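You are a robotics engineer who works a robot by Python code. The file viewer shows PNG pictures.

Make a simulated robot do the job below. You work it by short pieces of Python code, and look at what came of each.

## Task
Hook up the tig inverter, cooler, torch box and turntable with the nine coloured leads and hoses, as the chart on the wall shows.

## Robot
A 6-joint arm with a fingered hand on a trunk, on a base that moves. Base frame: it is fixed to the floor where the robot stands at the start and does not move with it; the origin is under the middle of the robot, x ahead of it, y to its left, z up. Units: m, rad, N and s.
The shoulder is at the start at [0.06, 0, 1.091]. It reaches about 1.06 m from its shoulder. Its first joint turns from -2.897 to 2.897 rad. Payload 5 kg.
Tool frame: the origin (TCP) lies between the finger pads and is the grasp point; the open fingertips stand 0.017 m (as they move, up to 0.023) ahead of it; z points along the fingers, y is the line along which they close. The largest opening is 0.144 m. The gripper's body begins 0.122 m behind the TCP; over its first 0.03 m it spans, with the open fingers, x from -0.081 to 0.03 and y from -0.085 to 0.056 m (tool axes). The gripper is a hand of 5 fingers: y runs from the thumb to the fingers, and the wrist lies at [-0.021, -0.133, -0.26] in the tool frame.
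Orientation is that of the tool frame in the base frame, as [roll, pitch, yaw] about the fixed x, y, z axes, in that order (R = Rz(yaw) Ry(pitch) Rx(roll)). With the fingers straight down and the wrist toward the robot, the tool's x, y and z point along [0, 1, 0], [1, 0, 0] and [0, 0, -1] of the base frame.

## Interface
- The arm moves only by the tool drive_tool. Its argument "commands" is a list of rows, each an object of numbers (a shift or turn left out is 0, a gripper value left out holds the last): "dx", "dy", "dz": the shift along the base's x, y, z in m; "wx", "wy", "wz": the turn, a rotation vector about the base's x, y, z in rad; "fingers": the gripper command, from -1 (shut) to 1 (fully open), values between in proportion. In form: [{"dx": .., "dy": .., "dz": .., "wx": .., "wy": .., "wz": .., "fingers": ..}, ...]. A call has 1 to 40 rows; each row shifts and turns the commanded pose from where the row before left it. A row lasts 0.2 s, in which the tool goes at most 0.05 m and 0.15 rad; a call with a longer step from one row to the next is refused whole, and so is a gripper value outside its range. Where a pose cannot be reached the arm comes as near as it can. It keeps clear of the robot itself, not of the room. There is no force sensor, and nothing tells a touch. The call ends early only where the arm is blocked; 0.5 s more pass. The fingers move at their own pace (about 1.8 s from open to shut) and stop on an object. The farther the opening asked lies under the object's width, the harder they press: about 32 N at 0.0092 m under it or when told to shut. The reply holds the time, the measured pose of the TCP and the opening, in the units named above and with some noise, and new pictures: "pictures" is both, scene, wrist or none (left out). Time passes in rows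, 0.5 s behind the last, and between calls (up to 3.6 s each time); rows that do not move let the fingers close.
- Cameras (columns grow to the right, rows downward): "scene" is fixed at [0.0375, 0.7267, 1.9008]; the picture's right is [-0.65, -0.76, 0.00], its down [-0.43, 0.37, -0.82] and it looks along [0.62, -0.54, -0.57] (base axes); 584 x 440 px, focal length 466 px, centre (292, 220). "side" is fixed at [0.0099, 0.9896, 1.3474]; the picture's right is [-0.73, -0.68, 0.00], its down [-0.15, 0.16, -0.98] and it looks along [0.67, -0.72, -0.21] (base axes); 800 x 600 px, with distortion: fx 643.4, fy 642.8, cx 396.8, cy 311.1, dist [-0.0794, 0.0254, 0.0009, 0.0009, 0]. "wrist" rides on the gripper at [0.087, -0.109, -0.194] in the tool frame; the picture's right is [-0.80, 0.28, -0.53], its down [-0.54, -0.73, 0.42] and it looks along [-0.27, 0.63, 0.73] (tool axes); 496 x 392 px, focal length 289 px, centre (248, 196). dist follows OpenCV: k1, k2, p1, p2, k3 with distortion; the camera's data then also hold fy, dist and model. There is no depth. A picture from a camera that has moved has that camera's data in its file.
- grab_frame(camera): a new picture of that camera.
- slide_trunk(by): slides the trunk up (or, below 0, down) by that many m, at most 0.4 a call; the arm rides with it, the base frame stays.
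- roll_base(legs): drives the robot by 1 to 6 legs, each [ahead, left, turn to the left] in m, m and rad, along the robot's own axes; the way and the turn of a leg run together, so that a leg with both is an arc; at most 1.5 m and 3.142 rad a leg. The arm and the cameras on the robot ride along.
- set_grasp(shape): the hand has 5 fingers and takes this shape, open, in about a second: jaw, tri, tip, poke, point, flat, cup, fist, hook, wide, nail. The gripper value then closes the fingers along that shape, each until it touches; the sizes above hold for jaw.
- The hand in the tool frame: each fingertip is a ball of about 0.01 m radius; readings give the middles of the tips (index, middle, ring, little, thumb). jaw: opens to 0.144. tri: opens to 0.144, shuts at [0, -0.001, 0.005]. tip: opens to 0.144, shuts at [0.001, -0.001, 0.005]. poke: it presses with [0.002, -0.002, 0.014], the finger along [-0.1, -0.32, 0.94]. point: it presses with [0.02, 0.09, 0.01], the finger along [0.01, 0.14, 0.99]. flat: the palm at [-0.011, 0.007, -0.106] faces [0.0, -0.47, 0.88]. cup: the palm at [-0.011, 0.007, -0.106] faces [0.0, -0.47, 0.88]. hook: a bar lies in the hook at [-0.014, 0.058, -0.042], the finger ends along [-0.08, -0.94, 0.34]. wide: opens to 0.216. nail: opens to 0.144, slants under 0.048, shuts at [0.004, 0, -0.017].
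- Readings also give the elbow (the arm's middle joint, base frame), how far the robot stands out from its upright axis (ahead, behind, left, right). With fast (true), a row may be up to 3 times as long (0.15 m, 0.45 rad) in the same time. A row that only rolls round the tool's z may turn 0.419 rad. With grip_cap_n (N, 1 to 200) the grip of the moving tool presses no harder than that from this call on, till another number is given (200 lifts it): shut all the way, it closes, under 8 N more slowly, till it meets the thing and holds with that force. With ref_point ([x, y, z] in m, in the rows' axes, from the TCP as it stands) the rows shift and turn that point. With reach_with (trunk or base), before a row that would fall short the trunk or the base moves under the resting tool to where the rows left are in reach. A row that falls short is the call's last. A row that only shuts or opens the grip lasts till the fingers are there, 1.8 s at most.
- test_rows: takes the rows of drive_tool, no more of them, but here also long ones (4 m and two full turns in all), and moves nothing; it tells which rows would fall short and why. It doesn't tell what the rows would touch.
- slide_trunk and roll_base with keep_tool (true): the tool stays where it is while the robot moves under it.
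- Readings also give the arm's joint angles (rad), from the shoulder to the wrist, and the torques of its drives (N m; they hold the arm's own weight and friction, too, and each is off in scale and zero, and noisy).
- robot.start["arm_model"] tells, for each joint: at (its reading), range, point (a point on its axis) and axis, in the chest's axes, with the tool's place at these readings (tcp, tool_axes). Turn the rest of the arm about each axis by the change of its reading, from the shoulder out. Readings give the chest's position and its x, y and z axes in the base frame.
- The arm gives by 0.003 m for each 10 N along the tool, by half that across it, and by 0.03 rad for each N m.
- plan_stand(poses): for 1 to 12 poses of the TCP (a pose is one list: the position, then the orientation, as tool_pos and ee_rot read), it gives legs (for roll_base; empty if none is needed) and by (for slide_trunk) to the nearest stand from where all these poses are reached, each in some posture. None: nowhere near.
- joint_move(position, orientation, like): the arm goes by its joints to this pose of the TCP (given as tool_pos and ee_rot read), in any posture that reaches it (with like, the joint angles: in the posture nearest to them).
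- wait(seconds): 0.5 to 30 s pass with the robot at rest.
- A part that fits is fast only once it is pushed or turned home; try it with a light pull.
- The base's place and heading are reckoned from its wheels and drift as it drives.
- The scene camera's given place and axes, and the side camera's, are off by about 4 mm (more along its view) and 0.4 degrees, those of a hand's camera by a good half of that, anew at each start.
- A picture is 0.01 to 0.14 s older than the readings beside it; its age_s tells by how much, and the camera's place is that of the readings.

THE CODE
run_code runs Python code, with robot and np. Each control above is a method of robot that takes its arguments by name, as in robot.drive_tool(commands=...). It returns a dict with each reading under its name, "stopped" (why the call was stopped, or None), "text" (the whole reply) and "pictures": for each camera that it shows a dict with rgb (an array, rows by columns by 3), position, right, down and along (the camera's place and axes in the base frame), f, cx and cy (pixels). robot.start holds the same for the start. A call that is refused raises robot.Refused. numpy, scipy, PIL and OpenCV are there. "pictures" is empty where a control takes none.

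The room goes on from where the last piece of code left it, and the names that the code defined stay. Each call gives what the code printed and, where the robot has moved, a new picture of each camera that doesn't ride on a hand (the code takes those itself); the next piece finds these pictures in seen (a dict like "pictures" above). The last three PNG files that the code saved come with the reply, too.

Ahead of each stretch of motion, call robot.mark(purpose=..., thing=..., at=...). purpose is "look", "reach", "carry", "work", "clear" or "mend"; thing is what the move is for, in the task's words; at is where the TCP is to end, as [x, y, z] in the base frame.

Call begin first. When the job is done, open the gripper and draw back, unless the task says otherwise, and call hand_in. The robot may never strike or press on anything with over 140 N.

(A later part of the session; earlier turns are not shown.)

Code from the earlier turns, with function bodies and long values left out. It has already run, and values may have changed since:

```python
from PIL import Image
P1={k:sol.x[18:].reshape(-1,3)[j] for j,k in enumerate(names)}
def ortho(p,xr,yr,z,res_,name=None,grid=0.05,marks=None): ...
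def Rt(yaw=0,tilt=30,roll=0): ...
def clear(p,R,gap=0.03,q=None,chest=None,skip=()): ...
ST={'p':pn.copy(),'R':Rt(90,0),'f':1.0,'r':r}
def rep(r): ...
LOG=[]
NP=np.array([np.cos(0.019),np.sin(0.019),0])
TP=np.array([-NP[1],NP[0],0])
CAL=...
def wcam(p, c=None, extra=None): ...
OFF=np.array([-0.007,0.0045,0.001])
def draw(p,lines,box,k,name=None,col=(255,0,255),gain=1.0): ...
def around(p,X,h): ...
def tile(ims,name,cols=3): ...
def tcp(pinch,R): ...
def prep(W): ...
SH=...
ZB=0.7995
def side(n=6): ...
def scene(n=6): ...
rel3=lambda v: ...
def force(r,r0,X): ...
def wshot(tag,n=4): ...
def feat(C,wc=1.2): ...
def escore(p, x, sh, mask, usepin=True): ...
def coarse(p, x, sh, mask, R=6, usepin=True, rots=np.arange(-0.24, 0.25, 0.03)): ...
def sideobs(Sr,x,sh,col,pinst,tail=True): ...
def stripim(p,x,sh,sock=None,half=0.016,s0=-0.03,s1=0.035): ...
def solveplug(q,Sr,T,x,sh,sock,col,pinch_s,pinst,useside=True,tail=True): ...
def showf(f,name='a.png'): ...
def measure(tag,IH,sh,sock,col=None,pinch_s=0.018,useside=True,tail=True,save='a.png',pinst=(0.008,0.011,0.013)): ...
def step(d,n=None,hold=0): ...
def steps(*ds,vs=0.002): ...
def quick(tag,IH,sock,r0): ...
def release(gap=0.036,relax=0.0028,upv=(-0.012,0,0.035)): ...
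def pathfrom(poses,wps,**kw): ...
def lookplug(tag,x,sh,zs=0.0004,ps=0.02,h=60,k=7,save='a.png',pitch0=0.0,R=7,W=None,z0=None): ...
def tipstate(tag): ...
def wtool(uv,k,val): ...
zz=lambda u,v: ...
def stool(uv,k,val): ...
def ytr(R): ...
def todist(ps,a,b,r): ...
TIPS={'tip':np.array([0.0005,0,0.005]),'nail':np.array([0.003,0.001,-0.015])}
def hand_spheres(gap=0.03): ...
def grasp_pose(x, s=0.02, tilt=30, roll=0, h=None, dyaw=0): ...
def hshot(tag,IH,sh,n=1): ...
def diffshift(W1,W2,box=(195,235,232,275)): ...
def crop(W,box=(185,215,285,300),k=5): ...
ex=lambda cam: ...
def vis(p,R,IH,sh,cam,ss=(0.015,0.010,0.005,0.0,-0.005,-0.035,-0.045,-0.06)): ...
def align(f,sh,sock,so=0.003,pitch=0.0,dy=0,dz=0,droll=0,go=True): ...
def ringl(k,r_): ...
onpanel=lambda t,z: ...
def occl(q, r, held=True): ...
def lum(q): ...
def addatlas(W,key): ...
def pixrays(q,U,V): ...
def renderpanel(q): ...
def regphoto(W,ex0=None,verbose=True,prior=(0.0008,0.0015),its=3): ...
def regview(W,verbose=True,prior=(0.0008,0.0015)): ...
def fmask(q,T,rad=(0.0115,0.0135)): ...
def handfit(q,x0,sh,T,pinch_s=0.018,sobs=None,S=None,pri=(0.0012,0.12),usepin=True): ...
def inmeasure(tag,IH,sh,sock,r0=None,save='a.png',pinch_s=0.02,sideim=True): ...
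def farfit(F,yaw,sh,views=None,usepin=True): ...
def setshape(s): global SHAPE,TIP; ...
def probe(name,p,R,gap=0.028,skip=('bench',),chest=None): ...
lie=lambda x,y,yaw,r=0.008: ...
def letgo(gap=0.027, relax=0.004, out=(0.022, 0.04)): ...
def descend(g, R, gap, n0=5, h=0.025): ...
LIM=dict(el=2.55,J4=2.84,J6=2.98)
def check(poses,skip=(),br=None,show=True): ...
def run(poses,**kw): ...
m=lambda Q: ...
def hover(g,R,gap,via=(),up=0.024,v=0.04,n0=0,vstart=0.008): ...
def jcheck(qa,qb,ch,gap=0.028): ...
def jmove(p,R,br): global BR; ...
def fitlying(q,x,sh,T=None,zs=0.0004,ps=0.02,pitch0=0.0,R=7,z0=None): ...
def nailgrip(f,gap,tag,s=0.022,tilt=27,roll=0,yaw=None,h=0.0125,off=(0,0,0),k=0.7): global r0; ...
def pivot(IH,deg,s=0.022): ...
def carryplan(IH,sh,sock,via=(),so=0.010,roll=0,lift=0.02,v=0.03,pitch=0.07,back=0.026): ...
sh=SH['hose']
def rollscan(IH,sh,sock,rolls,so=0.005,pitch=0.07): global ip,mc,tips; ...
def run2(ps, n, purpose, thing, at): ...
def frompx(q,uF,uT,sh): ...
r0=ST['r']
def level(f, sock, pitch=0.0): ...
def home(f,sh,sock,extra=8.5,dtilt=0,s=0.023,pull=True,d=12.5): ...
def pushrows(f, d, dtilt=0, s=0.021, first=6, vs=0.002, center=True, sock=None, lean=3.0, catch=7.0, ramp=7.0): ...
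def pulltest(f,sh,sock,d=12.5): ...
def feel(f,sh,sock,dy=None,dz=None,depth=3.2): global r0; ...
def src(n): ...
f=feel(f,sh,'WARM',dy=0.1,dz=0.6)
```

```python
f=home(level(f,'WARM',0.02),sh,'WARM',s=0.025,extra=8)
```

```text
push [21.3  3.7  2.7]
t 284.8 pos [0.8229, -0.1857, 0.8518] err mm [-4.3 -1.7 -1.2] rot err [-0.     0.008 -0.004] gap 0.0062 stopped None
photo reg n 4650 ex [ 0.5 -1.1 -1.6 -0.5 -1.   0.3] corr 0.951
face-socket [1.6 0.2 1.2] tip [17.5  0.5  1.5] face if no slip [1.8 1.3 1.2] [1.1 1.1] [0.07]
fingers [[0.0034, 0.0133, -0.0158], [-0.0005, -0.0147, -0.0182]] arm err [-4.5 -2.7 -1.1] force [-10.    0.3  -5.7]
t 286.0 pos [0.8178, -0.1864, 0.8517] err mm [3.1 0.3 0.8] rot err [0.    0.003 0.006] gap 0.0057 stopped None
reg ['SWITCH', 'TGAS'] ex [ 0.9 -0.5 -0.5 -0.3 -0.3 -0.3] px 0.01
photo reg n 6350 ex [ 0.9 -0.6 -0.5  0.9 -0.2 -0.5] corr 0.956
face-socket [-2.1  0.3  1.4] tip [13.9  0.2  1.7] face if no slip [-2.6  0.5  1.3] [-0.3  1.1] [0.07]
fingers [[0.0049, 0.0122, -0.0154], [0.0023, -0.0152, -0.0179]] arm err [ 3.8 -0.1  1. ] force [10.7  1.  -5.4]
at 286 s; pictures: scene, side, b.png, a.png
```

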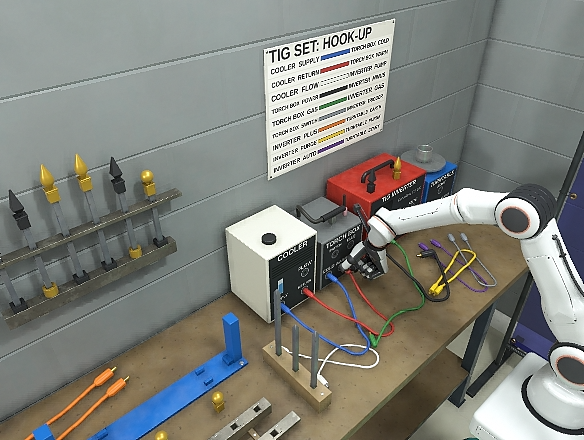

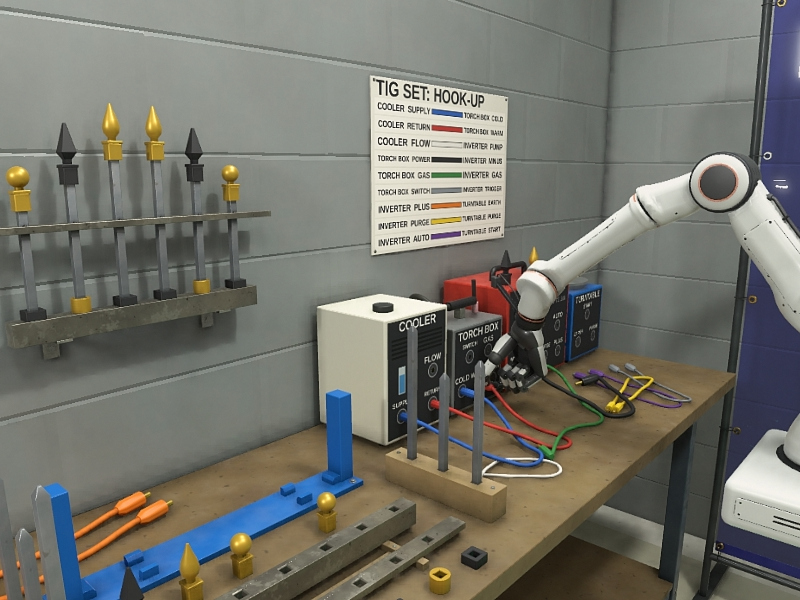

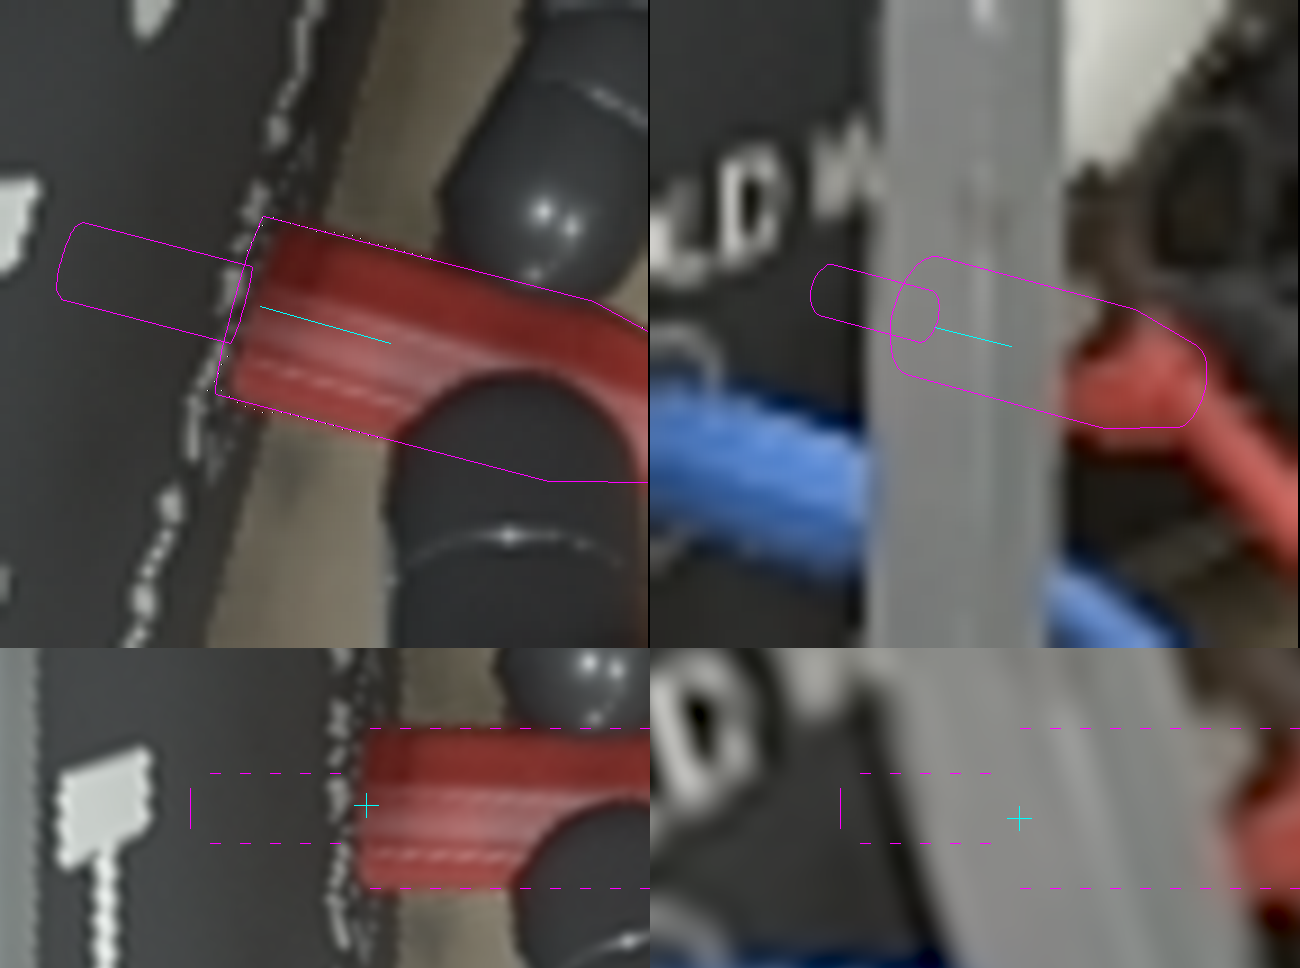

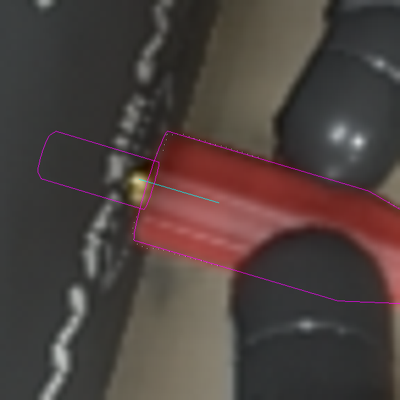

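```python
for i,W in enumerate(LOG):
    t=W['tag']
    for k in ['MINUS','IGAS','SUPPLY','COLD','RETURN','WARM']:
        if k in t:
            base=[V for V in LOG[:i+1] if k in V['tag'] and V['tag'][:2] in('so','al')]
            e=rel3(np.array(W['r']['tool_pos'])-W['cmd'][0])
            print(i,t,W['r']['time'],'cmd n %.1f'%((W['cmd'][0]-P1[k])@NP*1e3),'err',e,'F',force(W['r'],base[-1]['r'],P1[k])[0] if base else '')
ims=[]
for W in LOG:
    if W['tag'] in('t2_RETURN','pull_RETURN','t2_WARM','pull_WARM','t2_SUPPLY','pull_SUPPLY'):
        q=wcam(W,None,W.get('ex'));k=W['tag'].split('_')[1]
        ims.append(draw(q,[np.array([P1[k]-TP*0.014,P1[k]-TP*0.010]),np.array([P1[k]+TP*0.014,P1[k]+TP*0.010])],around(q,P1[k],22),9,gain=1.5))
tile(ims,'a.png',2)
```

```text
15 so_IGAS 48.0 cmd n -48.5 err [-0.2  0.5  0.8] F [0. 0. 0.]
16 near_IGAS 49.1 cmd n -40.5 err [0.  1.4 1.8] F [-1.6  0.4  0.9]
17 half_IGAS 51.1 cmd n -28.5 err [-5.1 -2.  -0.5] F [-14.5  -2.3   2.3]
21 so_MINUS 60.3 cmd n -54.7 err [-1.   0.4  0.1] F [0. 0. 0.]
22 near_MINUS 61.6 cmd n -49.0 err [ 0.   0.2 -1.4] F [-2.4  0.6  1. ]
23 t1_MINUS 62.8 cmd n -44.0 err [-1.2 -1.1 -0.4] F [-3.   0.8  1.8]
24 t2_MINUS 63.8 cmd n -39.0 err [-2.  -0.2 -0.6] F [-3.9  0.  -0.8]
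25 t3_MINUS 65.3 cmd n -27.0 err [-5.8 -1.   0.2] F [-12.1  -0.   -1. ]
26 t4_MINUS 66.3 cmd n -20.0 err [-7.8 -0.4 -0.2] F [-17.9   1.2   2.4]
29 rel_MINUS 70.9 cmd n -52.6 err [-1.4  0.5 -0.6] F [-2.3  0.4  2. ]
32 so_IGAS2 78.5 cmd n -48.7 err [-1.1  1.8 -1.1] F [0. 0. 0.]
45 so_IGAS3 106.3 cmd n -47.7 err [-0.6  1.1  1.3] F [0. 0. 0.]
60 so_IGAS4 132.1 cmd n -42.4 err [-0.1  2.   1. ] F [0. 0. 0.]
61 near_IGAS4 134.2 cmd n -41.3 err [0.4 1.2 2.5] F [-3.5  0.5 -0.7]
62 near_IGAS5 135.4 cmd n -37.2 err [-1.2 -0.1 -0.2] F [-3.5  0.4 -1.4]
63 t1_IGAS 136.7 cmd n -31.7 err [-1.4  1.4 -0.1] F [-5.2  1.1 -1.3]
64 t2_IGAS 138.8 cmd n -12.9 err [-7.9  0.1  0.5] F [-23.6   2.6  -0.7]
65 t3_IGAS 139.8 cmd n -9.4 err [-9.3 -1.8 -0.5] F [-27.5   1.9   3.4]
66 t4_IGAS 140.6 cmd n -7.9 err [-7.5 -1.3 -0.3] F [-22.9   0.2  -0.7]
67 t5_IGAS 141.1 cmd n -6.4 err [-9.  -1.3 -0.6] F [-24.3   0.8  -2.5]
68 pull_IGAS 142.3 cmd n -21.4 err [ 4.2 -1.  -0.1] F [ 5.7 -3.4 -7.2]
85 so_SUPPLY 218.2 cmd n -43.4 err [ 0.6 -0.6 -0.4] F [0. 0. 0.]
86 near_SUPPLY 219.3 cmd n -40.4 err [-1.  -0.1 -1.2] F [-1.4 -0.8  1.5]
87 t1_SUPPLY 221.3 cmd n -33.7 err [-0.5  0.5  0.5] F [-2.5 -0.3  1. ]
88 t2_SUPPLY 223.7 cmd n -12.2 err [-7.  -0.7 -0. ] F [-24.   -1.8   4.4]
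89 pull_SUPPLY 224.8 cmd n -24.7 err [ 3.9 -1.2 -0.3] F [ 7.7 -0.7 -3.3]
92 so_COLD 234.5 cmd n -44.6 err [-0.4 -1.7  0.8] F [0. 0. 0.]
93 t1_COLD 236.2 cmd n -34.1 err [ 0.4 -1.5 -0.5] F [-1.3 -0.1  0.3]
94 t2_COLD 238.8 cmd n -12.5 err [-8.4 -3.1 -0.6] F [-27.6  -1.1   3.1]
95 t3_COLD 239.7 cmd n -12.5 err [-7.5 -4.2 -1.2] F [-22.8  -3.4  -1.4]
96 t4_COLD 240.6 cmd n -20.5 err [-1.8 -4.   0.3] F [-5.6 -4.8 -4.1]
97 re_COLD 243.9 cmd n -28.0 err [ 0.5 -0.3  0.7] F [-0.8 -1.4 -3.7]
98 re_COLD 243.9 cmd n -28.0 err [ 0.5 -0.3  0.7] F [-0.8 -1.4 -3.7]
99 t2_COLD 245.9 cmd n -13.3 err [-6.1 -2.4 -2. ] F [-16.3  -4.9  -2.7]
100 pull_COLD 247.0 cmd n -25.8 err [ 5.1 -1.   0.9] F [ 9.1  0.8 -5. ]
103 so_RETURN 258.0 cmd n -42.8 err [ 1.   0.7 -0.4] F [0. 0. 0.]
104 t1_RETURN 262.5 cmd n -33.0 err [-0.4  0.6 -0.1] F [-0.2  0.2  0.5]
105 t1b_RETURN 263.8 cmd n -29.0 err [-1.9  0.3  0.4] F [-1.6  0.1 -0.6]
106 t2_RETURN 266.2 cmd n -8.9 err [-6.6 -2.1 -0.6] F [-19.   -3.8   0.1]
107 pull_RETURN 267.3 cmd n -21.4 err [ 4.6 -0.5  1.3] F [ 5.1 -0.  -0.6]
110 so_WARM 278.6 cmd n -57.9 err [ 0.6 -0.  -0.9] F [0. 0. 0.]
111 al_WARM 279.9 cmd n -44.2 err [ 0.6 -0.3  0. ] F [0. 0. 0.]
112 t1_WARM 282.2 cmd n -35.9 err [ 2.  -0.8  0.4] F [ 0.6  1.2 -2.3]
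113 t2_WARM 284.8 cmd n -14.6 err [-4.3 -1.6 -1.2] F [-10.    0.3  -5.7]
114 pull_WARM 286.0 cmd n -27.1 err [3.1 0.3 0.8] F [10.7  1.  -5.4]
at 286 s; pictures: a.png
```

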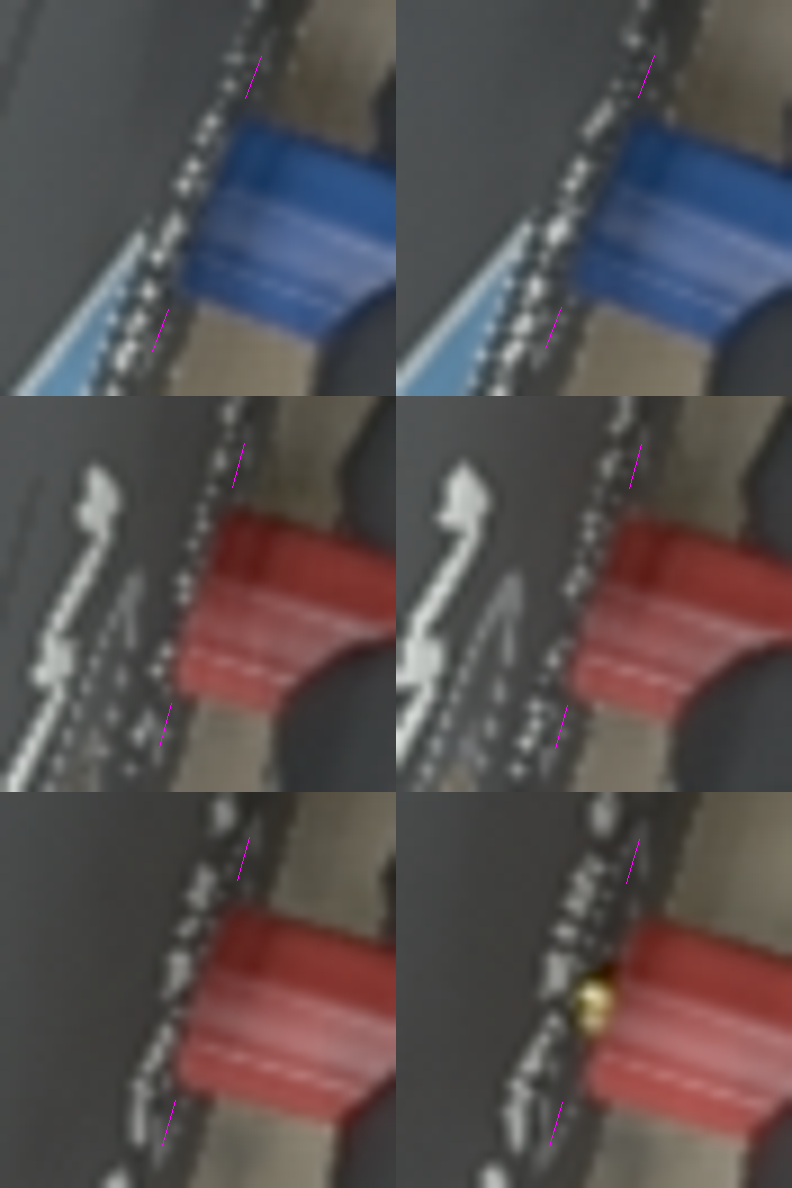

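```python
robot.mark(purpose='mend',thing='red hose plug into TORCH BOX WARM',at=[round(float(v),3) for v in ST['p']+NP*0.004])
r=run(steps((7,0,-0.5),(8.5,1.0,0),vs=0.0025))
f=inmeasure('t3_WARM',f['IH'],sh,'WARM',r0,save='b.png')
e=-(np.array(r['tool_pos'])-ST['p'])@NP*1e3;print(e)
ST['lean']=TP*0.001
f=pulltest(f,sh,'WARM',d=min(12.5,e+5.0))
```

```text
t 287.7 pos [0.823, -0.1867, 0.849] err mm [-7.2 -1.2 -1.4] rot err [-0.002  0.011 -0.008] gap 0.0059 stopped None
photo reg n 4517 ex [0.4 0.3 0.1 0.2 0.2 0.9] corr 0.947
face-socket [-0.1 -0.  -0.2] tip [15.8  0.3 -0. ] face if no slip [ 2.7 -0.2 -0.3] [1.1 0.7] [0.09]
fingers [[0.0058, 0.0127, -0.0157], [-0.001, -0.0153, -0.0179]] arm err [-6.8 -1.4 -0. ] force [-18.3  -0.6  -2. ]
7.1972949868578535
t 288.7 pos [0.8216, -0.1875, 0.8505] err mm [ 3.6 -0.8  0.1] rot err [-0.003  0.004  0.004] gap 0.0047 stopped None
photo reg n 5240 ex [ 0.4 -0.2 -0.8 -0.8 -0.9  1. ] corr 0.954
face-socket [-0.3 -0.2  0.2] tip [15.7  0.2  0.4] face if no slip [-1.7 -0.4  0.1] [1.4 0.6] [0.09]
fingers [[0.0059, 0.0125, -0.0147], [0.0002, -0.0167, -0.018]] arm err [ 3.8 -1.   0.2] force [ 5.7  4.2 -4. ]
at 289 s; pictures: scene, side, b.png, a.png
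```

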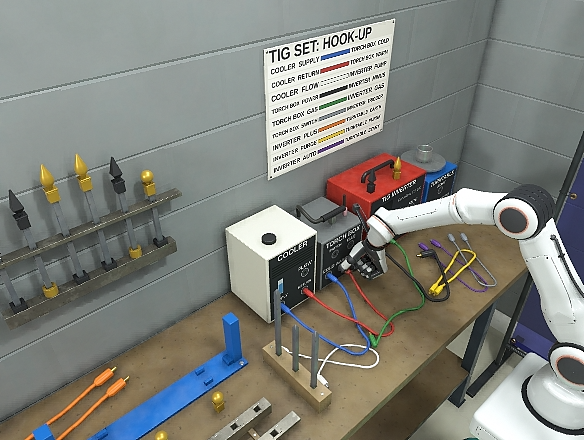

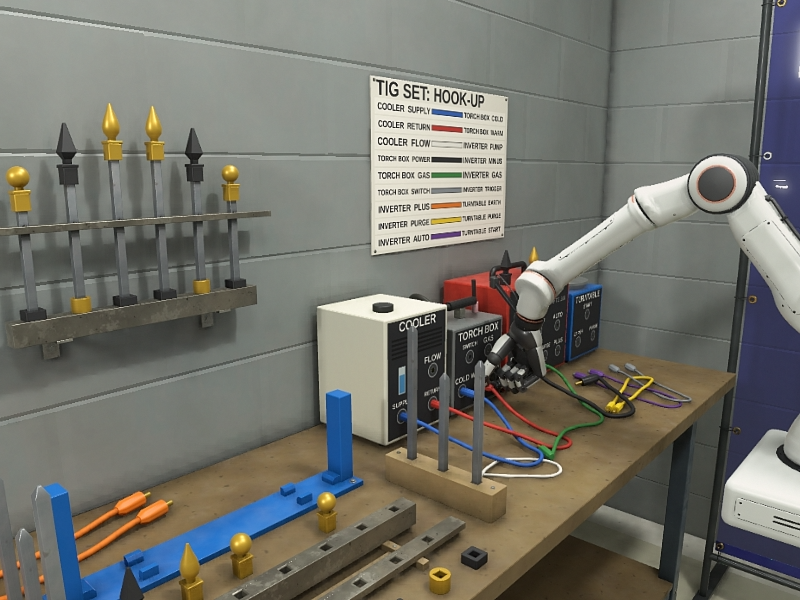

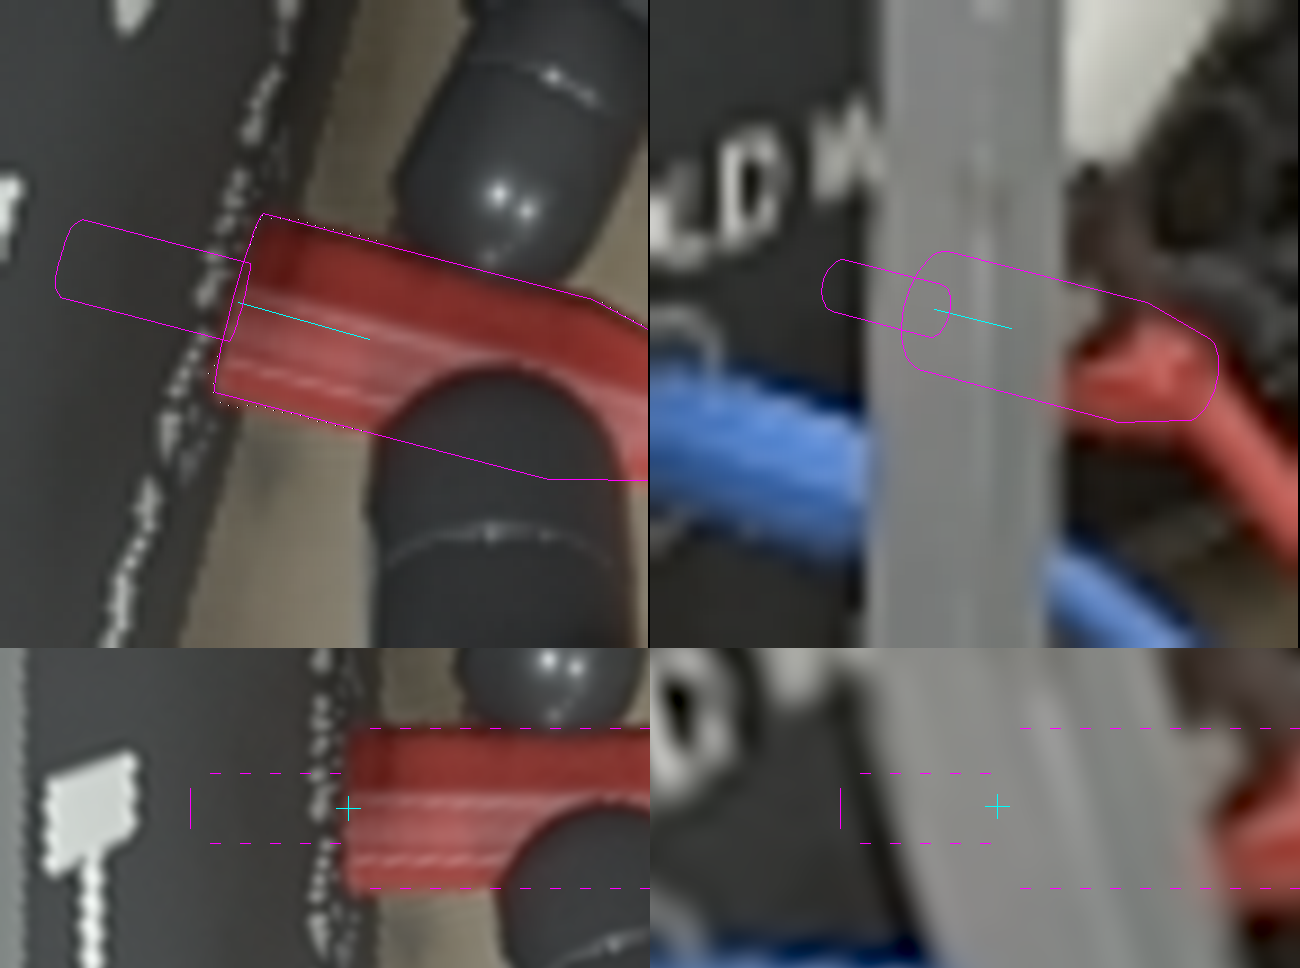

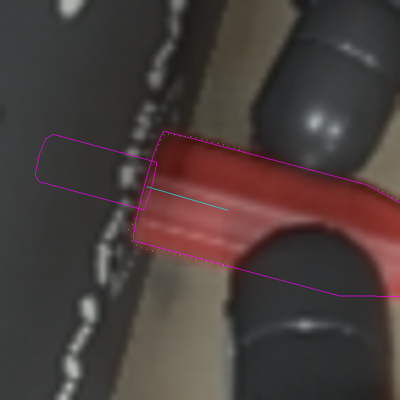

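```python
def home(f,sh,sock,extra=8.5,dtilt=0,s=0.023,pull=True,lean=3.0):
    dist=-(f['x'][:3]-P1[sock])@NP*1e3
    ps=pushrows(f,dist+extra,dtilt,sock=sock,s=s,lean=lean);print('push',rel3(ps[-1][0]-ST['p']))
    r=run(ps);f=inmeasure('t2_'+sock,f['IH'],sh,sock,r0,save='b.png');e=-(np.array(r['tool_pos'])-ST['p'])@NP*1e3
    if pull and (f['x'][:3]-P1[sock])@NP>-0.0011: f=pulltest(f,sh,sock,min(12.0,e+4.0))
    return f
S=side();C=scene()
ortho(C,(0.43,0.87),(-0.9,-0.25),ZB+0.008,0.0006,'a.png')
ortho(S,(0.43,0.87),(-0.9,-0.25),ZB+0.008,0.0006,'b.png')
print([(i,W['tag']) for i,W in enumerate(LOG)])
```

```text
[(0, 'afterbase'), (1, 'hoverblk'), (2, 'preblk'), (3, 'gripblk'), (4, 'parkblk'), (5, 'pregold'), (6, 'gripgold'), (7, 'parkgold'), (8, 'afterpark'), (9, 'pre_g2'), (10, 'pre_g2b'), (11, 'at_g2'), (12, 'at_g2b'), (13, 'grip_g2'), (14, 'lift_g2'), (15, 'so_IGAS'), (16, 'near_IGAS'), (17, 'half_IGAS'), (18, 'after_drop'), (19, 'pre_k1'), (20, 'grip_k1'), (21, 'so_MINUS'), (22, 'near_MINUS'), (23, 't1_MINUS'), (24, 't2_MINUS'), (25, 't3_MINUS'), (26, 't4_MINUS'), (27, 'push'), (28, 'pull'), (29, 'rel_MINUS'), (30, 'pre_g2c'), (31, 'grip_g2c'), (32, 'so_IGAS2'), (33, 'after_drop2'), (34, 'nail_open'), (35, 'nail28'), (36, 'pre_g2d'), (37, 'down'), (38, 'soft'), (39, 'grip_g2d'), (40, 'pre_g2e'), (41, 'down'), (42, 'grip_g2e'), (43, 'down'), (44, 'grip_g2f'), (45, 'so_IGAS3'), (46, 'after_drop3'), (47, 'c1'), (48, 'c2'), (49, 'drag_g2'), (50, 'nailpre'), (51, 'nail_over'), (52, 'nail_down'), (53, 'nail_shut'), (54, 'nail_shut2'), (55, 'nail_lift'), (56, 'nail_l2'), (57, 'nail_l3'), (58, 'nail_l4'), (59, 'nail_l5'), (60, 'so_IGAS4'), (61, 'near_IGAS4'), (62, 'near_IGAS5'), (63, 't1_IGAS'), (64, 't2_IGAS'), (65, 't3_IGAS'), (66, 't4_IGAS'), (67, 't5_IGAS'), (68, 'pull_IGAS'),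 (69, 'hov_g1'), (70, 'g1set'), (71, 'g1lost'), (72, 'pre_g1b'), (73, 'grip_g1b'), (74, 'g1set2'), (75, 'pre_w2'), (76, 'grip_w2'), (77, 'w2set'), (78, 'pre_w2b'), (79, 'grip_w2b'), (80, 'set_w2'), (81, 'hov_b1'), (82, 'grip_b1'), (83, 'slid_b1'), (84, 'grip_b1b'), (85, 'so_SUPPLY'), (86, 'near_SUPPLY'), (87, 't1_SUPPLY'), (88, 't2_SUPPLY'), (89, 'pull_SUPPLY'), (90, 'hov_b2'), (91, 'grip_b2'), (92, 'so_COLD'), (93, 't1_COLD'), (94, 't2_COLD'), (95, 't3_COLD'), (96, 't4_COLD'), (97, 're_COLD'), (98, 're_COLD'), (99, 't2_COLD'), (100, 'pull_COLD'), (101, 'hov_r1'), (102, 'grip_r1'), (103, 'so_RETURN'), (104, 't1_RETURN'), (105, 't1b_RETURN'), (106, 't2_RETURN'), (107, 'pull_RETURN'), (108, 'hov_r2'), (109, 'grip_r2'), (110, 'so_WARM'), (111, 'al_WARM'), (112, 't1_WARM'), (113, 't2_WARM'), (114, 'pull_WARM'), (115, 't3_WARM'), (116, 'pull_WARM')]
at 289 s; pictures: a.png, b.png
```

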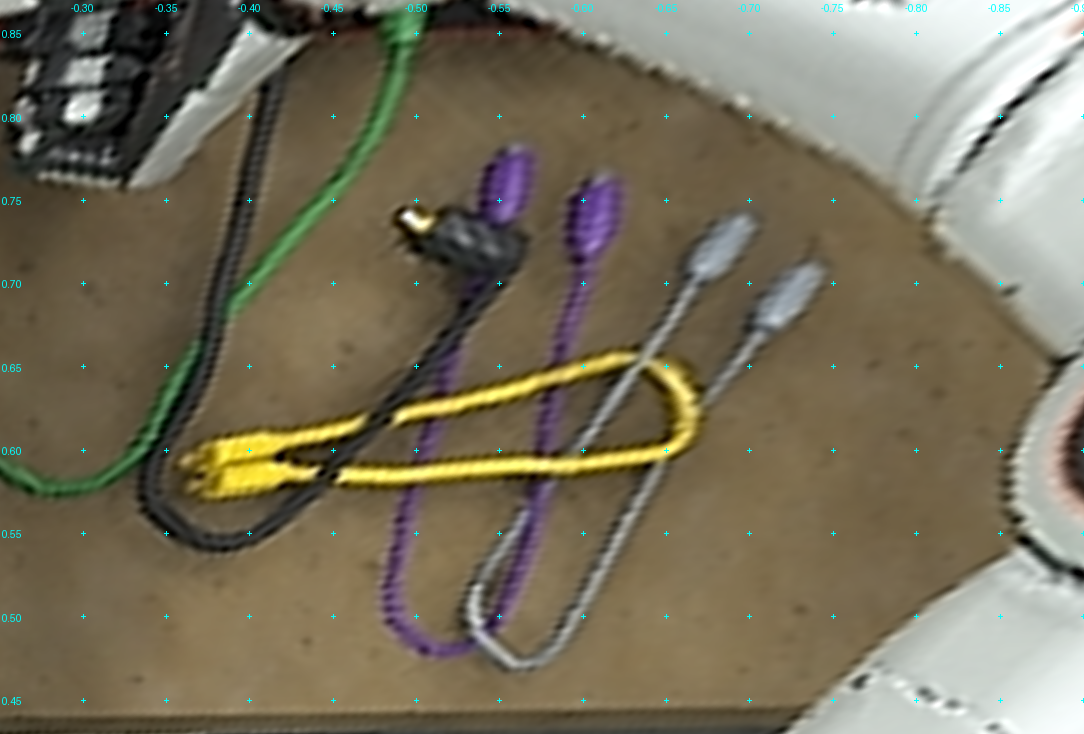

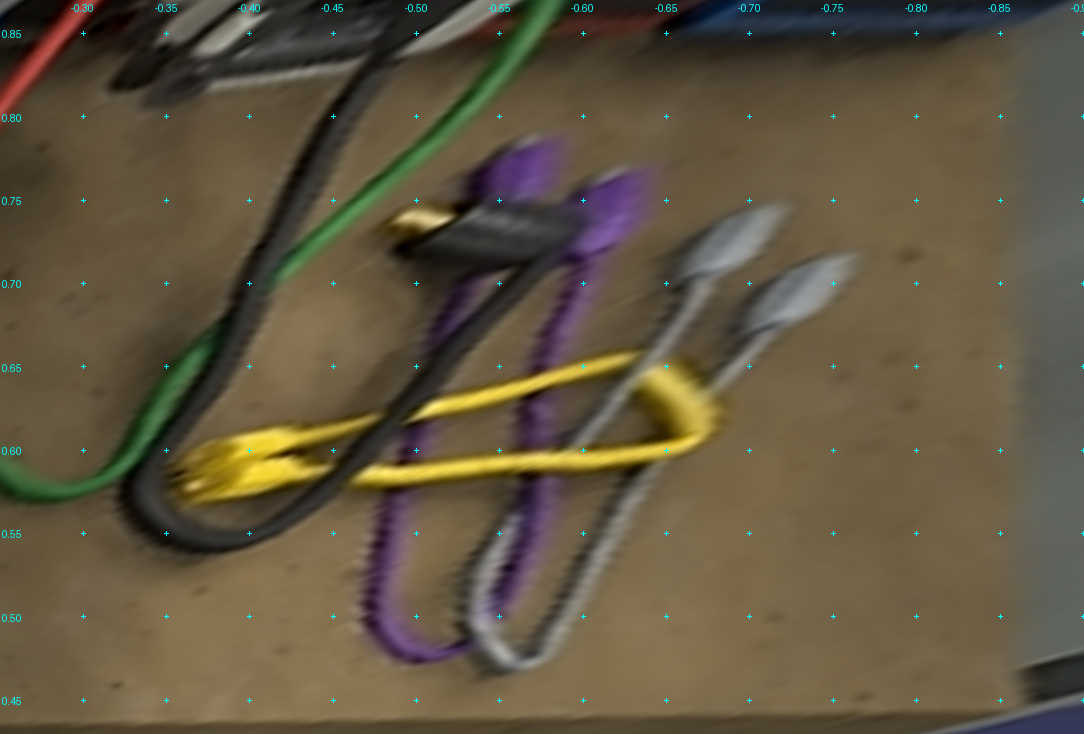

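```python
shw=SH['weld']
fk2=farfit((0.733,-0.511),66,shw)
fp1=farfit((0.775,-0.56),-12,SH['sig'],usepin=False)
tile(fk2['ims']+fp1['ims'],'a.png',2)
print(LIM,TIPS)
for shp in('tip','nail'):
    setshape(shp)
    for dy in(0,-15,-30):
        g,R=grasp_pose(fk2['x'],s=0.02,tilt=27,dyaw=dy);probe(shp+' k2 %d'%dy,g,R,0.036)
    for ro in(0,10,20,30):
        R=Rt(0.8,25,ro);probe(shp+' POWER',tcp(P1['POWER']-NP*0.02,R),R,0.024)
setshape('nail')
print(hand_spheres(0.034).round(3))
setshape('tip');print(hand_spheres(0.034).round(3));setshape('nail')
```

```text
[ 0.7324 -0.5091  0.8112  1.1546 -0.0004] yaw 66.2 [0.4, 0.33]
[ 0.7752 -0.5551  0.8091 -0.2083  0.    ] yaw -11.9 [0.25, 0.13]
{'el': 2.55, 'J4': 2.84, 'J6': 2.98} {'tip': array([0.0005, 0.    , 0.005 ]), 'nail': array([ 0.003,  0.001, -0.015])}
tip k2 0 [ 0.723 -0.53   0.818] [66.2 27.   0. ] J1 0.69 el 1.67 J4 -1.72 J5 -0.70 J6 2.15 (0.0735, 'inv', 3) | J1 0.69 el 1.67 J4 1.06 J5 0.70 J6 -1.35 (0.0735, 'inv', 3)
tip k2 -15 [ 0.723 -0.53   0.818] [51.2 27.   0. ] J1 0.60 el 1.82 J4 -1.51 J5 -0.44 J6 2.03 (0.084, 'inv', 3) | J1 0.60 el 1.82 J4 1.41 J5 0.44 J6 -1.34 (0.084, 'inv', 3)
tip k2 -30 [ 0.722 -0.529  0.818] [36.2 27.   0. ] J1 0.54 el 1.93 J4 -0.96 J5 -0.20 J6 1.60 (0.0938, 'inv', 0) | J1 0.54 el 1.93 J4 2.08 J5 0.20 J6 -1.64 (0.0938, 'inv', 0)
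tip POWER [ 0.82  -0.253  0.863] [ 0.8 25.  -0. ] J1 0.61 el 1.66 J4 2.40 J5 -1.01 J6 -0.32 (0.0085, 'tbox', 0) | J1 0.61 el 1.66 J4 -1.28 J5 1.01 J6 2.29 (0.0085, 'tbox', 0)
tip POWER [ 0.82  -0.254  0.863] [ 0.8 25.  10. ] J1 0.56 el 1.67 J4 2.55 J5 -0.86 J6 -0.51 (0.0085, 'tbox', 0) | J1 0.56 el 1.67 J4 -1.04 J5 0.86 J6 2.18 (0.0085, 'tbox', 0)
tip POWER [ 0.82  -0.255  0.863] [ 0.8 25.  20. ] J1 0.54 el 1.67 J4 2.78 J5 -0.74 J6 -0.76 (0.0085, 'tbox', 0) | J1 0.54 el 1.67 J4 -0.75 J5 0.74 J6 1.99 (0.0085, 'tbox', 0)
tip POWER [ 0.82  -0.256  0.863] [ 0.8 25.  30. ] J1 0.54 el 1.66 J4 3.08 J5 -0.69 J6 -1.06 (0.0086, 'tbox', 0) | J1 0.54 el 1.66 J4 -0.41 J5 0.69 J6 1.73 (0.0086, 'tbox', 0)
nail k2 0 [ 0.725 -0.523  0.798] [66.2 27.   0. ] J1 0.72 el 1.67 J4 -1.67 J5 -0.68 J6 2.08 (0.061, 'inv', 3) | J1 0.72 el 1.67 J4 1.13 J5 0.68 J6 -1.41 (0.061, 'inv', 3)
nail k2 -15 [ 0.726 -0.524  0.798] [51.2 27.   0. ] J1 0.64 el 1.82 J4 -1.41 J5 -0.43 J6 1.92 (0.0718, 'inv', 3) | J1 0.64 el 1.82 J4 1.52 J5 0.43 J6 -1.44 (0.0718, 'inv', 3)
nail k2 -30 [ 0.727 -0.524  0.798] [36.2 27.   0. ] J1 0.58 el 1.92 J4 -0.76 J5 -0.22 J6 1.42 (0.0851, 'inv', 3) | J1 0.58 el 1.92 J4 2.27 J5 0.22 J6 -1.83 (0.0851, 'inv', 3)
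nail POWER [ 0.826 -0.252  0.844] [ 0.8 25.  -0. ] J1 0.65 el 1.64 J4 2.37 J5 -0.99 J6 -0.29 (0.0082, 'tbox', 0) | J1 0.65 el 1.64 J4 -1.30 J5 0.99 J6 2.32 (0.0082, 'tbox', 0)
nail POWER [ 0.826 -0.25   0.844] [ 0.8 25.  10. ] J1 0.61 el 1.65 J4 2.52 J5 -0.84 J6 -0.48 (0.0082, 'tbox', 0) | J1 0.61 el 1.65 J4 -1.06 J5 0.84 J6 2.22 (0.0082, 'tbox', 0)
nail POWER [ 0.826 -0.247  0.845] [ 0.8 25.  20. ] J1 0.58 el 1.65 J4 2.75 J5 -0.73 J6 -0.73 (0.0082, 'tbox', 0) | J1 0.58 el 1.65 J4 -0.77 J5 0.73 J6 2.03 (0.0082, 'tbox', 0)
nail POWER [ 0.826 -0.245  0.846] [ 0.8 25.  30. ] J1 0.58 el 1.65 J4 3.06 J5 -0.67 J6 -1.03 (0.0082, 'tbox', 0) | J1 0.58 el 1.65 J4 -0.43 J5 0.67 J6 1.77 (0.0082, 'tbox', 0)
[[ 0.004  0.03  -0.015  0.01 ]
 [ 0.005  0.04  -0.027  0.011]
 [ 0.005  0.049 -0.038  0.011]
 [ 0.006  0.058 -0.05   0.012]
 [ 0.006  0.058 -0.05   0.012]
 [ 0.008  0.056 -0.07   0.012]
 [ 0.01   0.053 -0.09   0.013]
 [ 0.012  0.05  -0.11   0.013]
 [ 0.002 -0.027 -0.014  0.011]
 [ 0.002 -0.042 -0.018  0.012]
 [ 0.002 -0.057 -0.021  0.013]
 [ 0.002 -0.057 -0.021  0.013]
 [ 0.003 -0.061 -0.038  0.014]
 [ 0.004 -0.065 -0.056  0.014]
 [ 0.004 -0.065 -0.056  0.019]
 [ 0.007 -0.048 -0.093  0.02 ]
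 [ 0.01  -0.032 -0.13   0.022]
 [-0.013  0.048 -0.108  0.011]
 [-0.013  0.05  -0.076  0.011]
 [-0.013  0.053 -0.043  0.011]
 [-0.013  0.053 -0.043  0.011]
 [-0.013  0.034 -0.042  0.011]
 [-0.013  0.016 -0.041  0.011]
 [-0.013  0.016 -0.041  0.011]
 [-0.013 -0.008 -0.062  0.011]
 [-0.037  0.048 -0.11   0.011]
 [-0.037  0.05  -0.078  0.011]
 [-0.037  0.053 -0.047  0.011]
 [-0.037  0.053 -0.047  0.011]
 [-0.037  0.034 -0.046  0.011]
 [-0.037  0.016 -0.045  0.011]
 [-0.037  0.016 -0.045  0.011]
 [-0.037 -0.008 -0.066  0.011]
 [-0.058  0.048 -0.114  0.011]
 [-0.058  0.05  -0.084  0.011]
 [-0.058  0.053 -0.055  0.011]
 [-0.058  0.053 -0.055  0.011]
 [-0.058  0.034 -0.054  0.011]
 [-0.058  0.016 -0.053  0.011]
 [-0.058  0.016 -0.053  0.011]
 [-0.058 -0.008 -0.074  0.011]
 [ 0.012  0.04  -0.115  0.02 ]
 [ 0.009  0.02  -0.127  0.022]
 [ 0.005  0.    -0.139  0.023]
 [ 0.002 -0.02  -0.151  0.025]
 [-0.001 -0.04  -0.163  0.026]
 [-0.005 -0.06  -0.175  0.028]
 [-0.022  0.04  -0.115  0.02 ]
 [-0.022  0.02  -0.127  0.022]
 [-0.022  0.    -0.139  0.023]
 [-0.022 -0.02  -0.151  0.025]
 [-0.022 -0.04  -0.163  0.026]
 [-0.022 -0.06  -0.175  0.028]
 [-0.06   0.04  -0.115  0.02 ]
 [-0.056  0.02  -0.127  0.022]
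 [-0.052  0.    -0.139  0.023]
 [-0.048 -0.02  -0.151  0.025]
 [-0.044 -0.04  -0.163  0.026]
 [-0.04  -0.06  -0.175  0.028]
 [-0.021 -0.075 -0.187  0.04 ]
 [-0.021 -0.094 -0.211  0.046]
 [-0.021 -0.114 -0.236  0.052]
 [-0.021 -0.133 -0.26   0.058]
 [ 0.089 -0.114 -0.2    0.017]
 [ 0.091 -0.119 -0.206  0.017]
 [ 0.087 -0.115 -0.2    0.009]
 [ 0.054 -0.1   -0.195  0.01 ]
 [ 0.02  -0.085 -0.19   0.011]]
[[ 0.001  0.027  0.005  0.01 ]
 [ 0.002  0.033 -0.012  0.011]
 [ 0.004  0.04  -0.028  0.011]
 [ 0.005  0.046 -0.045  0.012]
 [ 0.005  0.046 -0.045  0.012]
 [ 0.007  0.048 -0.067  0.012]
 [ 0.01   0.049 -0.088  0.013]
 [ 0.012  0.05  -0.11   0.013]
 [ 0.    -0.027  0.004  0.01 ]
 [ 0.001 -0.028 -0.015  0.011]
 [ 0.002 -0.03  -0.033  0.012]
 [ 0.003 -0.031 -0.052  0.014]
 [ 0.004 -0.033 -0.07   0.015]
 [ 0.004 -0.033 -0.07   0.019]
 [ 0.006 -0.033 -0.09   0.02 ]
 [ 0.008 -0.032 -0.11   0.021]
 [ 0.01  -0.032 -0.13   0.022]
 [-0.013  0.048 -0.108  0.011]
 [-0.013  0.05  -0.076  0.011]
 [-0.013  0.053 -0.043  0.011]
 [-0.013  0.053 -0.043  0.011]
 [-0.013  0.034 -0.042  0.011]
 [-0.013  0.016 -0.041  0.011]
 [-0.013  0.016 -0.041  0.011]
 [-0.013 -0.008 -0.062  0.011]
 [-0.037  0.048 -0.11   0.011]
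 [-0.037  0.05  -0.078  0.011]
 [-0.037  0.053 -0.047  0.011]
 [-0.037  0.053 -0.047  0.011]
 [-0.037  0.034 -0.046  0.011]
 [-0.037  0.016 -0.045  0.011]
 [-0.037  0.016 -0.045  0.011]
 [-0.037 -0.008 -0.066  0.011]
 [-0.058  0.048 -0.114  0.011]
 [-0.058  0.05  -0.084  0.011]
 [-0.058  0.053 -0.055  0.011]
 [-0.058  0.053 -0.055  0.011]
 [-0.058  0.034 -0.054  0.011]
 [-0.058  0.016 -0.053  0.011]
 [-0.058  0.016 -0.053  0.011]
 [-0.058 -0.008 -0.074  0.011]
 [ 0.012  0.04  -0.115  0.02 ]
 [ 0.009  0.02  -0.127  0.022]
 [ 0.005  0.    -0.139  0.023]
 [ 0.002 -0.02  -0.151  0.025]
 [-0.001 -0.04  -0.163  0.026]
 [-0.005 -0.06  -0.175  0.028]
 [-0.022  0.04  -0.115  0.02 ]
 [-0.022  0.02  -0.127  0.022]
 [-0.022  0.    -0.139  0.023]
 [-0.022 -0.02  -0.151  0.025]
 [-0.022 -0.04  -0.163  0.026]
 [-0.022 -0.06  -0.175  0.028]
 [-0.06   0.04  -0.115  0.02 ]
 [-0.056  0.02  -0.127  0.022]
 [-0.052  0.    -0.139  0.023]
 [-0.048 -0.02  -0.151  0.025]
 [-0.044 -0.04  -0.163  0.026]
 [-0.04  -0.06  -0.175  0.028]
 [-0.021 -0.075 -0.187  0.04 ]
 [-0.021 -0.094 -0.211  0.046]
 [-0.021 -0.114 -0.236  0.052]
 [-0.021 -0.133 -0.26   0.058]
 [ 0.089 -0.114 -0.2    0.017]
 [ 0.091 -0.119 -0.206  0.017]
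 [ 0.087 -0.115 -0.2    0.009]
 [ 0.054 -0.1   -0.195  0.01 ]
 [ 0.02  -0.085 -0.19   0.011]]
at 289 s; pictures: a.png
```

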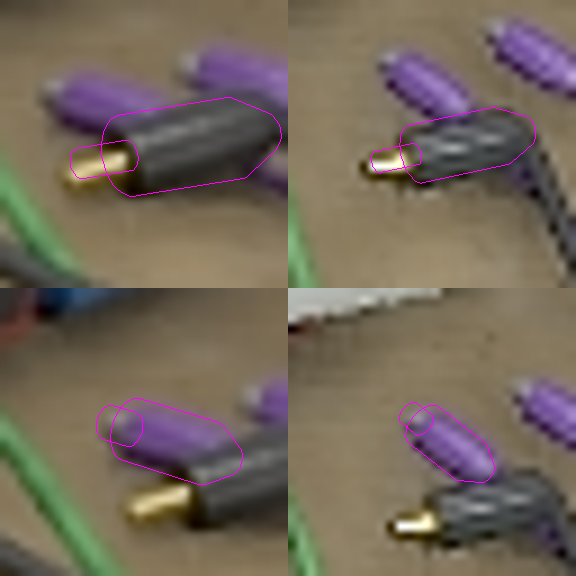

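```python
ps,w1,w2=letgo()
n=len(ps)
pm=np.array([0.735,-0.30,0.955]);Rm=Rt(18,26,26)
ps=pathfrom(ps,[w1,w2,(pm,Rm,0.06)],vstart=0.006)
check(ps)
print('blue',todist(ps,P1['COLD'],P1['COLD']-NP*0.05,0.008))
setshape('tip');print(clear(pm-OFF,Rm,0.144));setshape('nail')
robot.mark(purpose='clear',thing='red hose plug in TORCH BOX WARM',at=pm.round(3).tolist())
r=run(ps)
r=robot.set_grasp(shape='tip');setshape('tip');ST['f']=1.0;rep(r)
g,R=grasp_pose(fk2['x'],s=0.019,tilt=27,roll=2,dyaw=-3)
ps=hover(g,R,0.040,via=[(np.array([0.715,-0.44,0.93]),Rt(48,27,18),0.06)],up=0.034)
check(ps)
```

```text
rows 10 clear (0.0131, 'tbox', 8, 1) J4 -0.41..-0.21 J5 0.67..0.71 J6 1.12..1.89 elbow 1.67..1.88 maxstep 0.21
blue 0.023
(0.0748, 'inv', 0)
t 292.7 pos [0.7349, -0.3001, 0.9552] err mm [-0.1 -0.1  0.2] rot err [-0.002  0.002 -0.002] gap 0.06 stopped None
t 293.6 pos [0.7349, -0.3001, 0.9552] err mm [-0.1 -0.1  0.2] rot err [-0.002  0.002 -0.002] gap 0.1369 stopped None
rows 12 clear (0.0385, 'bench', 0, 11) J4 -0.17..0.93 J5 0.66..0.72 J6 -1.14..1.02 elbow 1.66..1.87 maxstep 0.31
at 294 s; pictures: scene, side
```

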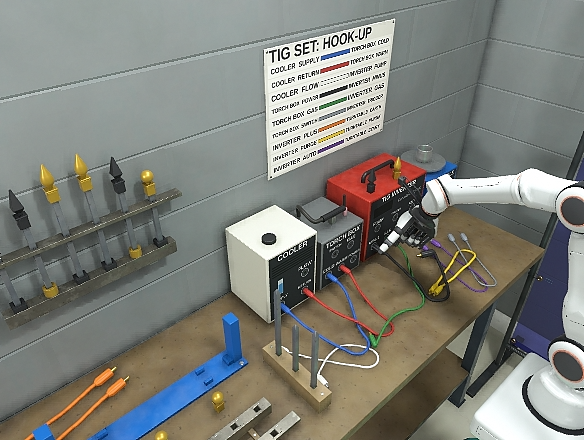

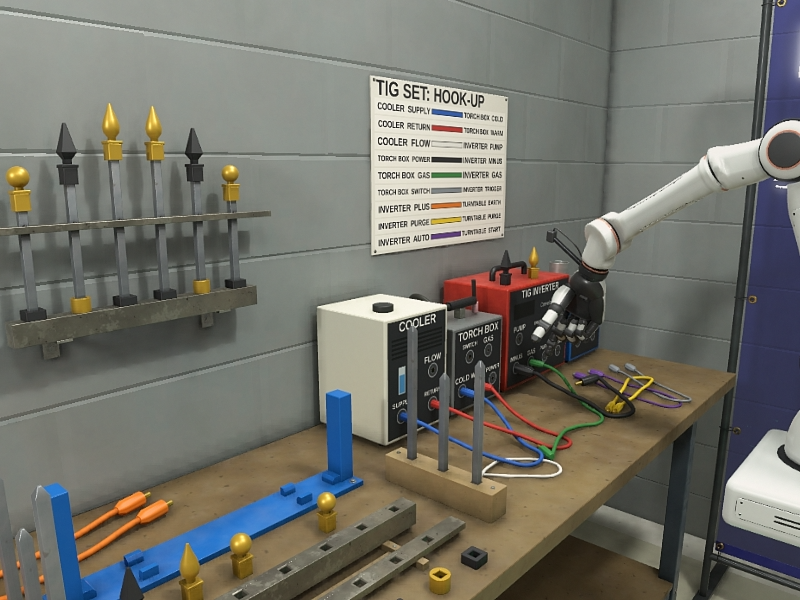

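```python
W=wshot('after_WARM');prep(W);Image.fromarray(W['rgb']).resize((992,784),Image.BICUBIC).save('b.png')
robot.mark(purpose='reach',thing='black lead, free plug',at=g.round(3).tolist())
r=run(ps)
sh=SH['weld']
f=lookplug('hov_k2',fk2['x'],sh,zs=0.002,ps=0.1,h=70,k=6)
print(np.degrees(f['x'][4]))
Image.fromarray(f['W']['rgb']).resize((992,784),Image.BICUBIC).save('c.png')
```

```text
t 299.7 pos [0.7237, -0.5306, 0.8515] err mm [ 1.   0.2 -0.1] rot err [-0.004  0.005 -0.001] gap 0.0378 stopped None
reg ['MINUS', 'IGAS', 'IPURGE', 'PLUS', 'TPURGE', 'TRIGGER', 'AUTO', 'START'] ex [-0.2  0.8  0.1  0.7 -0.9 -0.2] px 0.2
plug [ 0.7312 -0.5042  0.8108  0.9479 -0.2545] yaw 54.3 moved [-1.3  4.9 -0.5] [0.07] arm err [ 0.3 -1.4  0.5]
-14.578940948780813
at 300 s; pictures: scene, side, b.png, a.png, c.png
```

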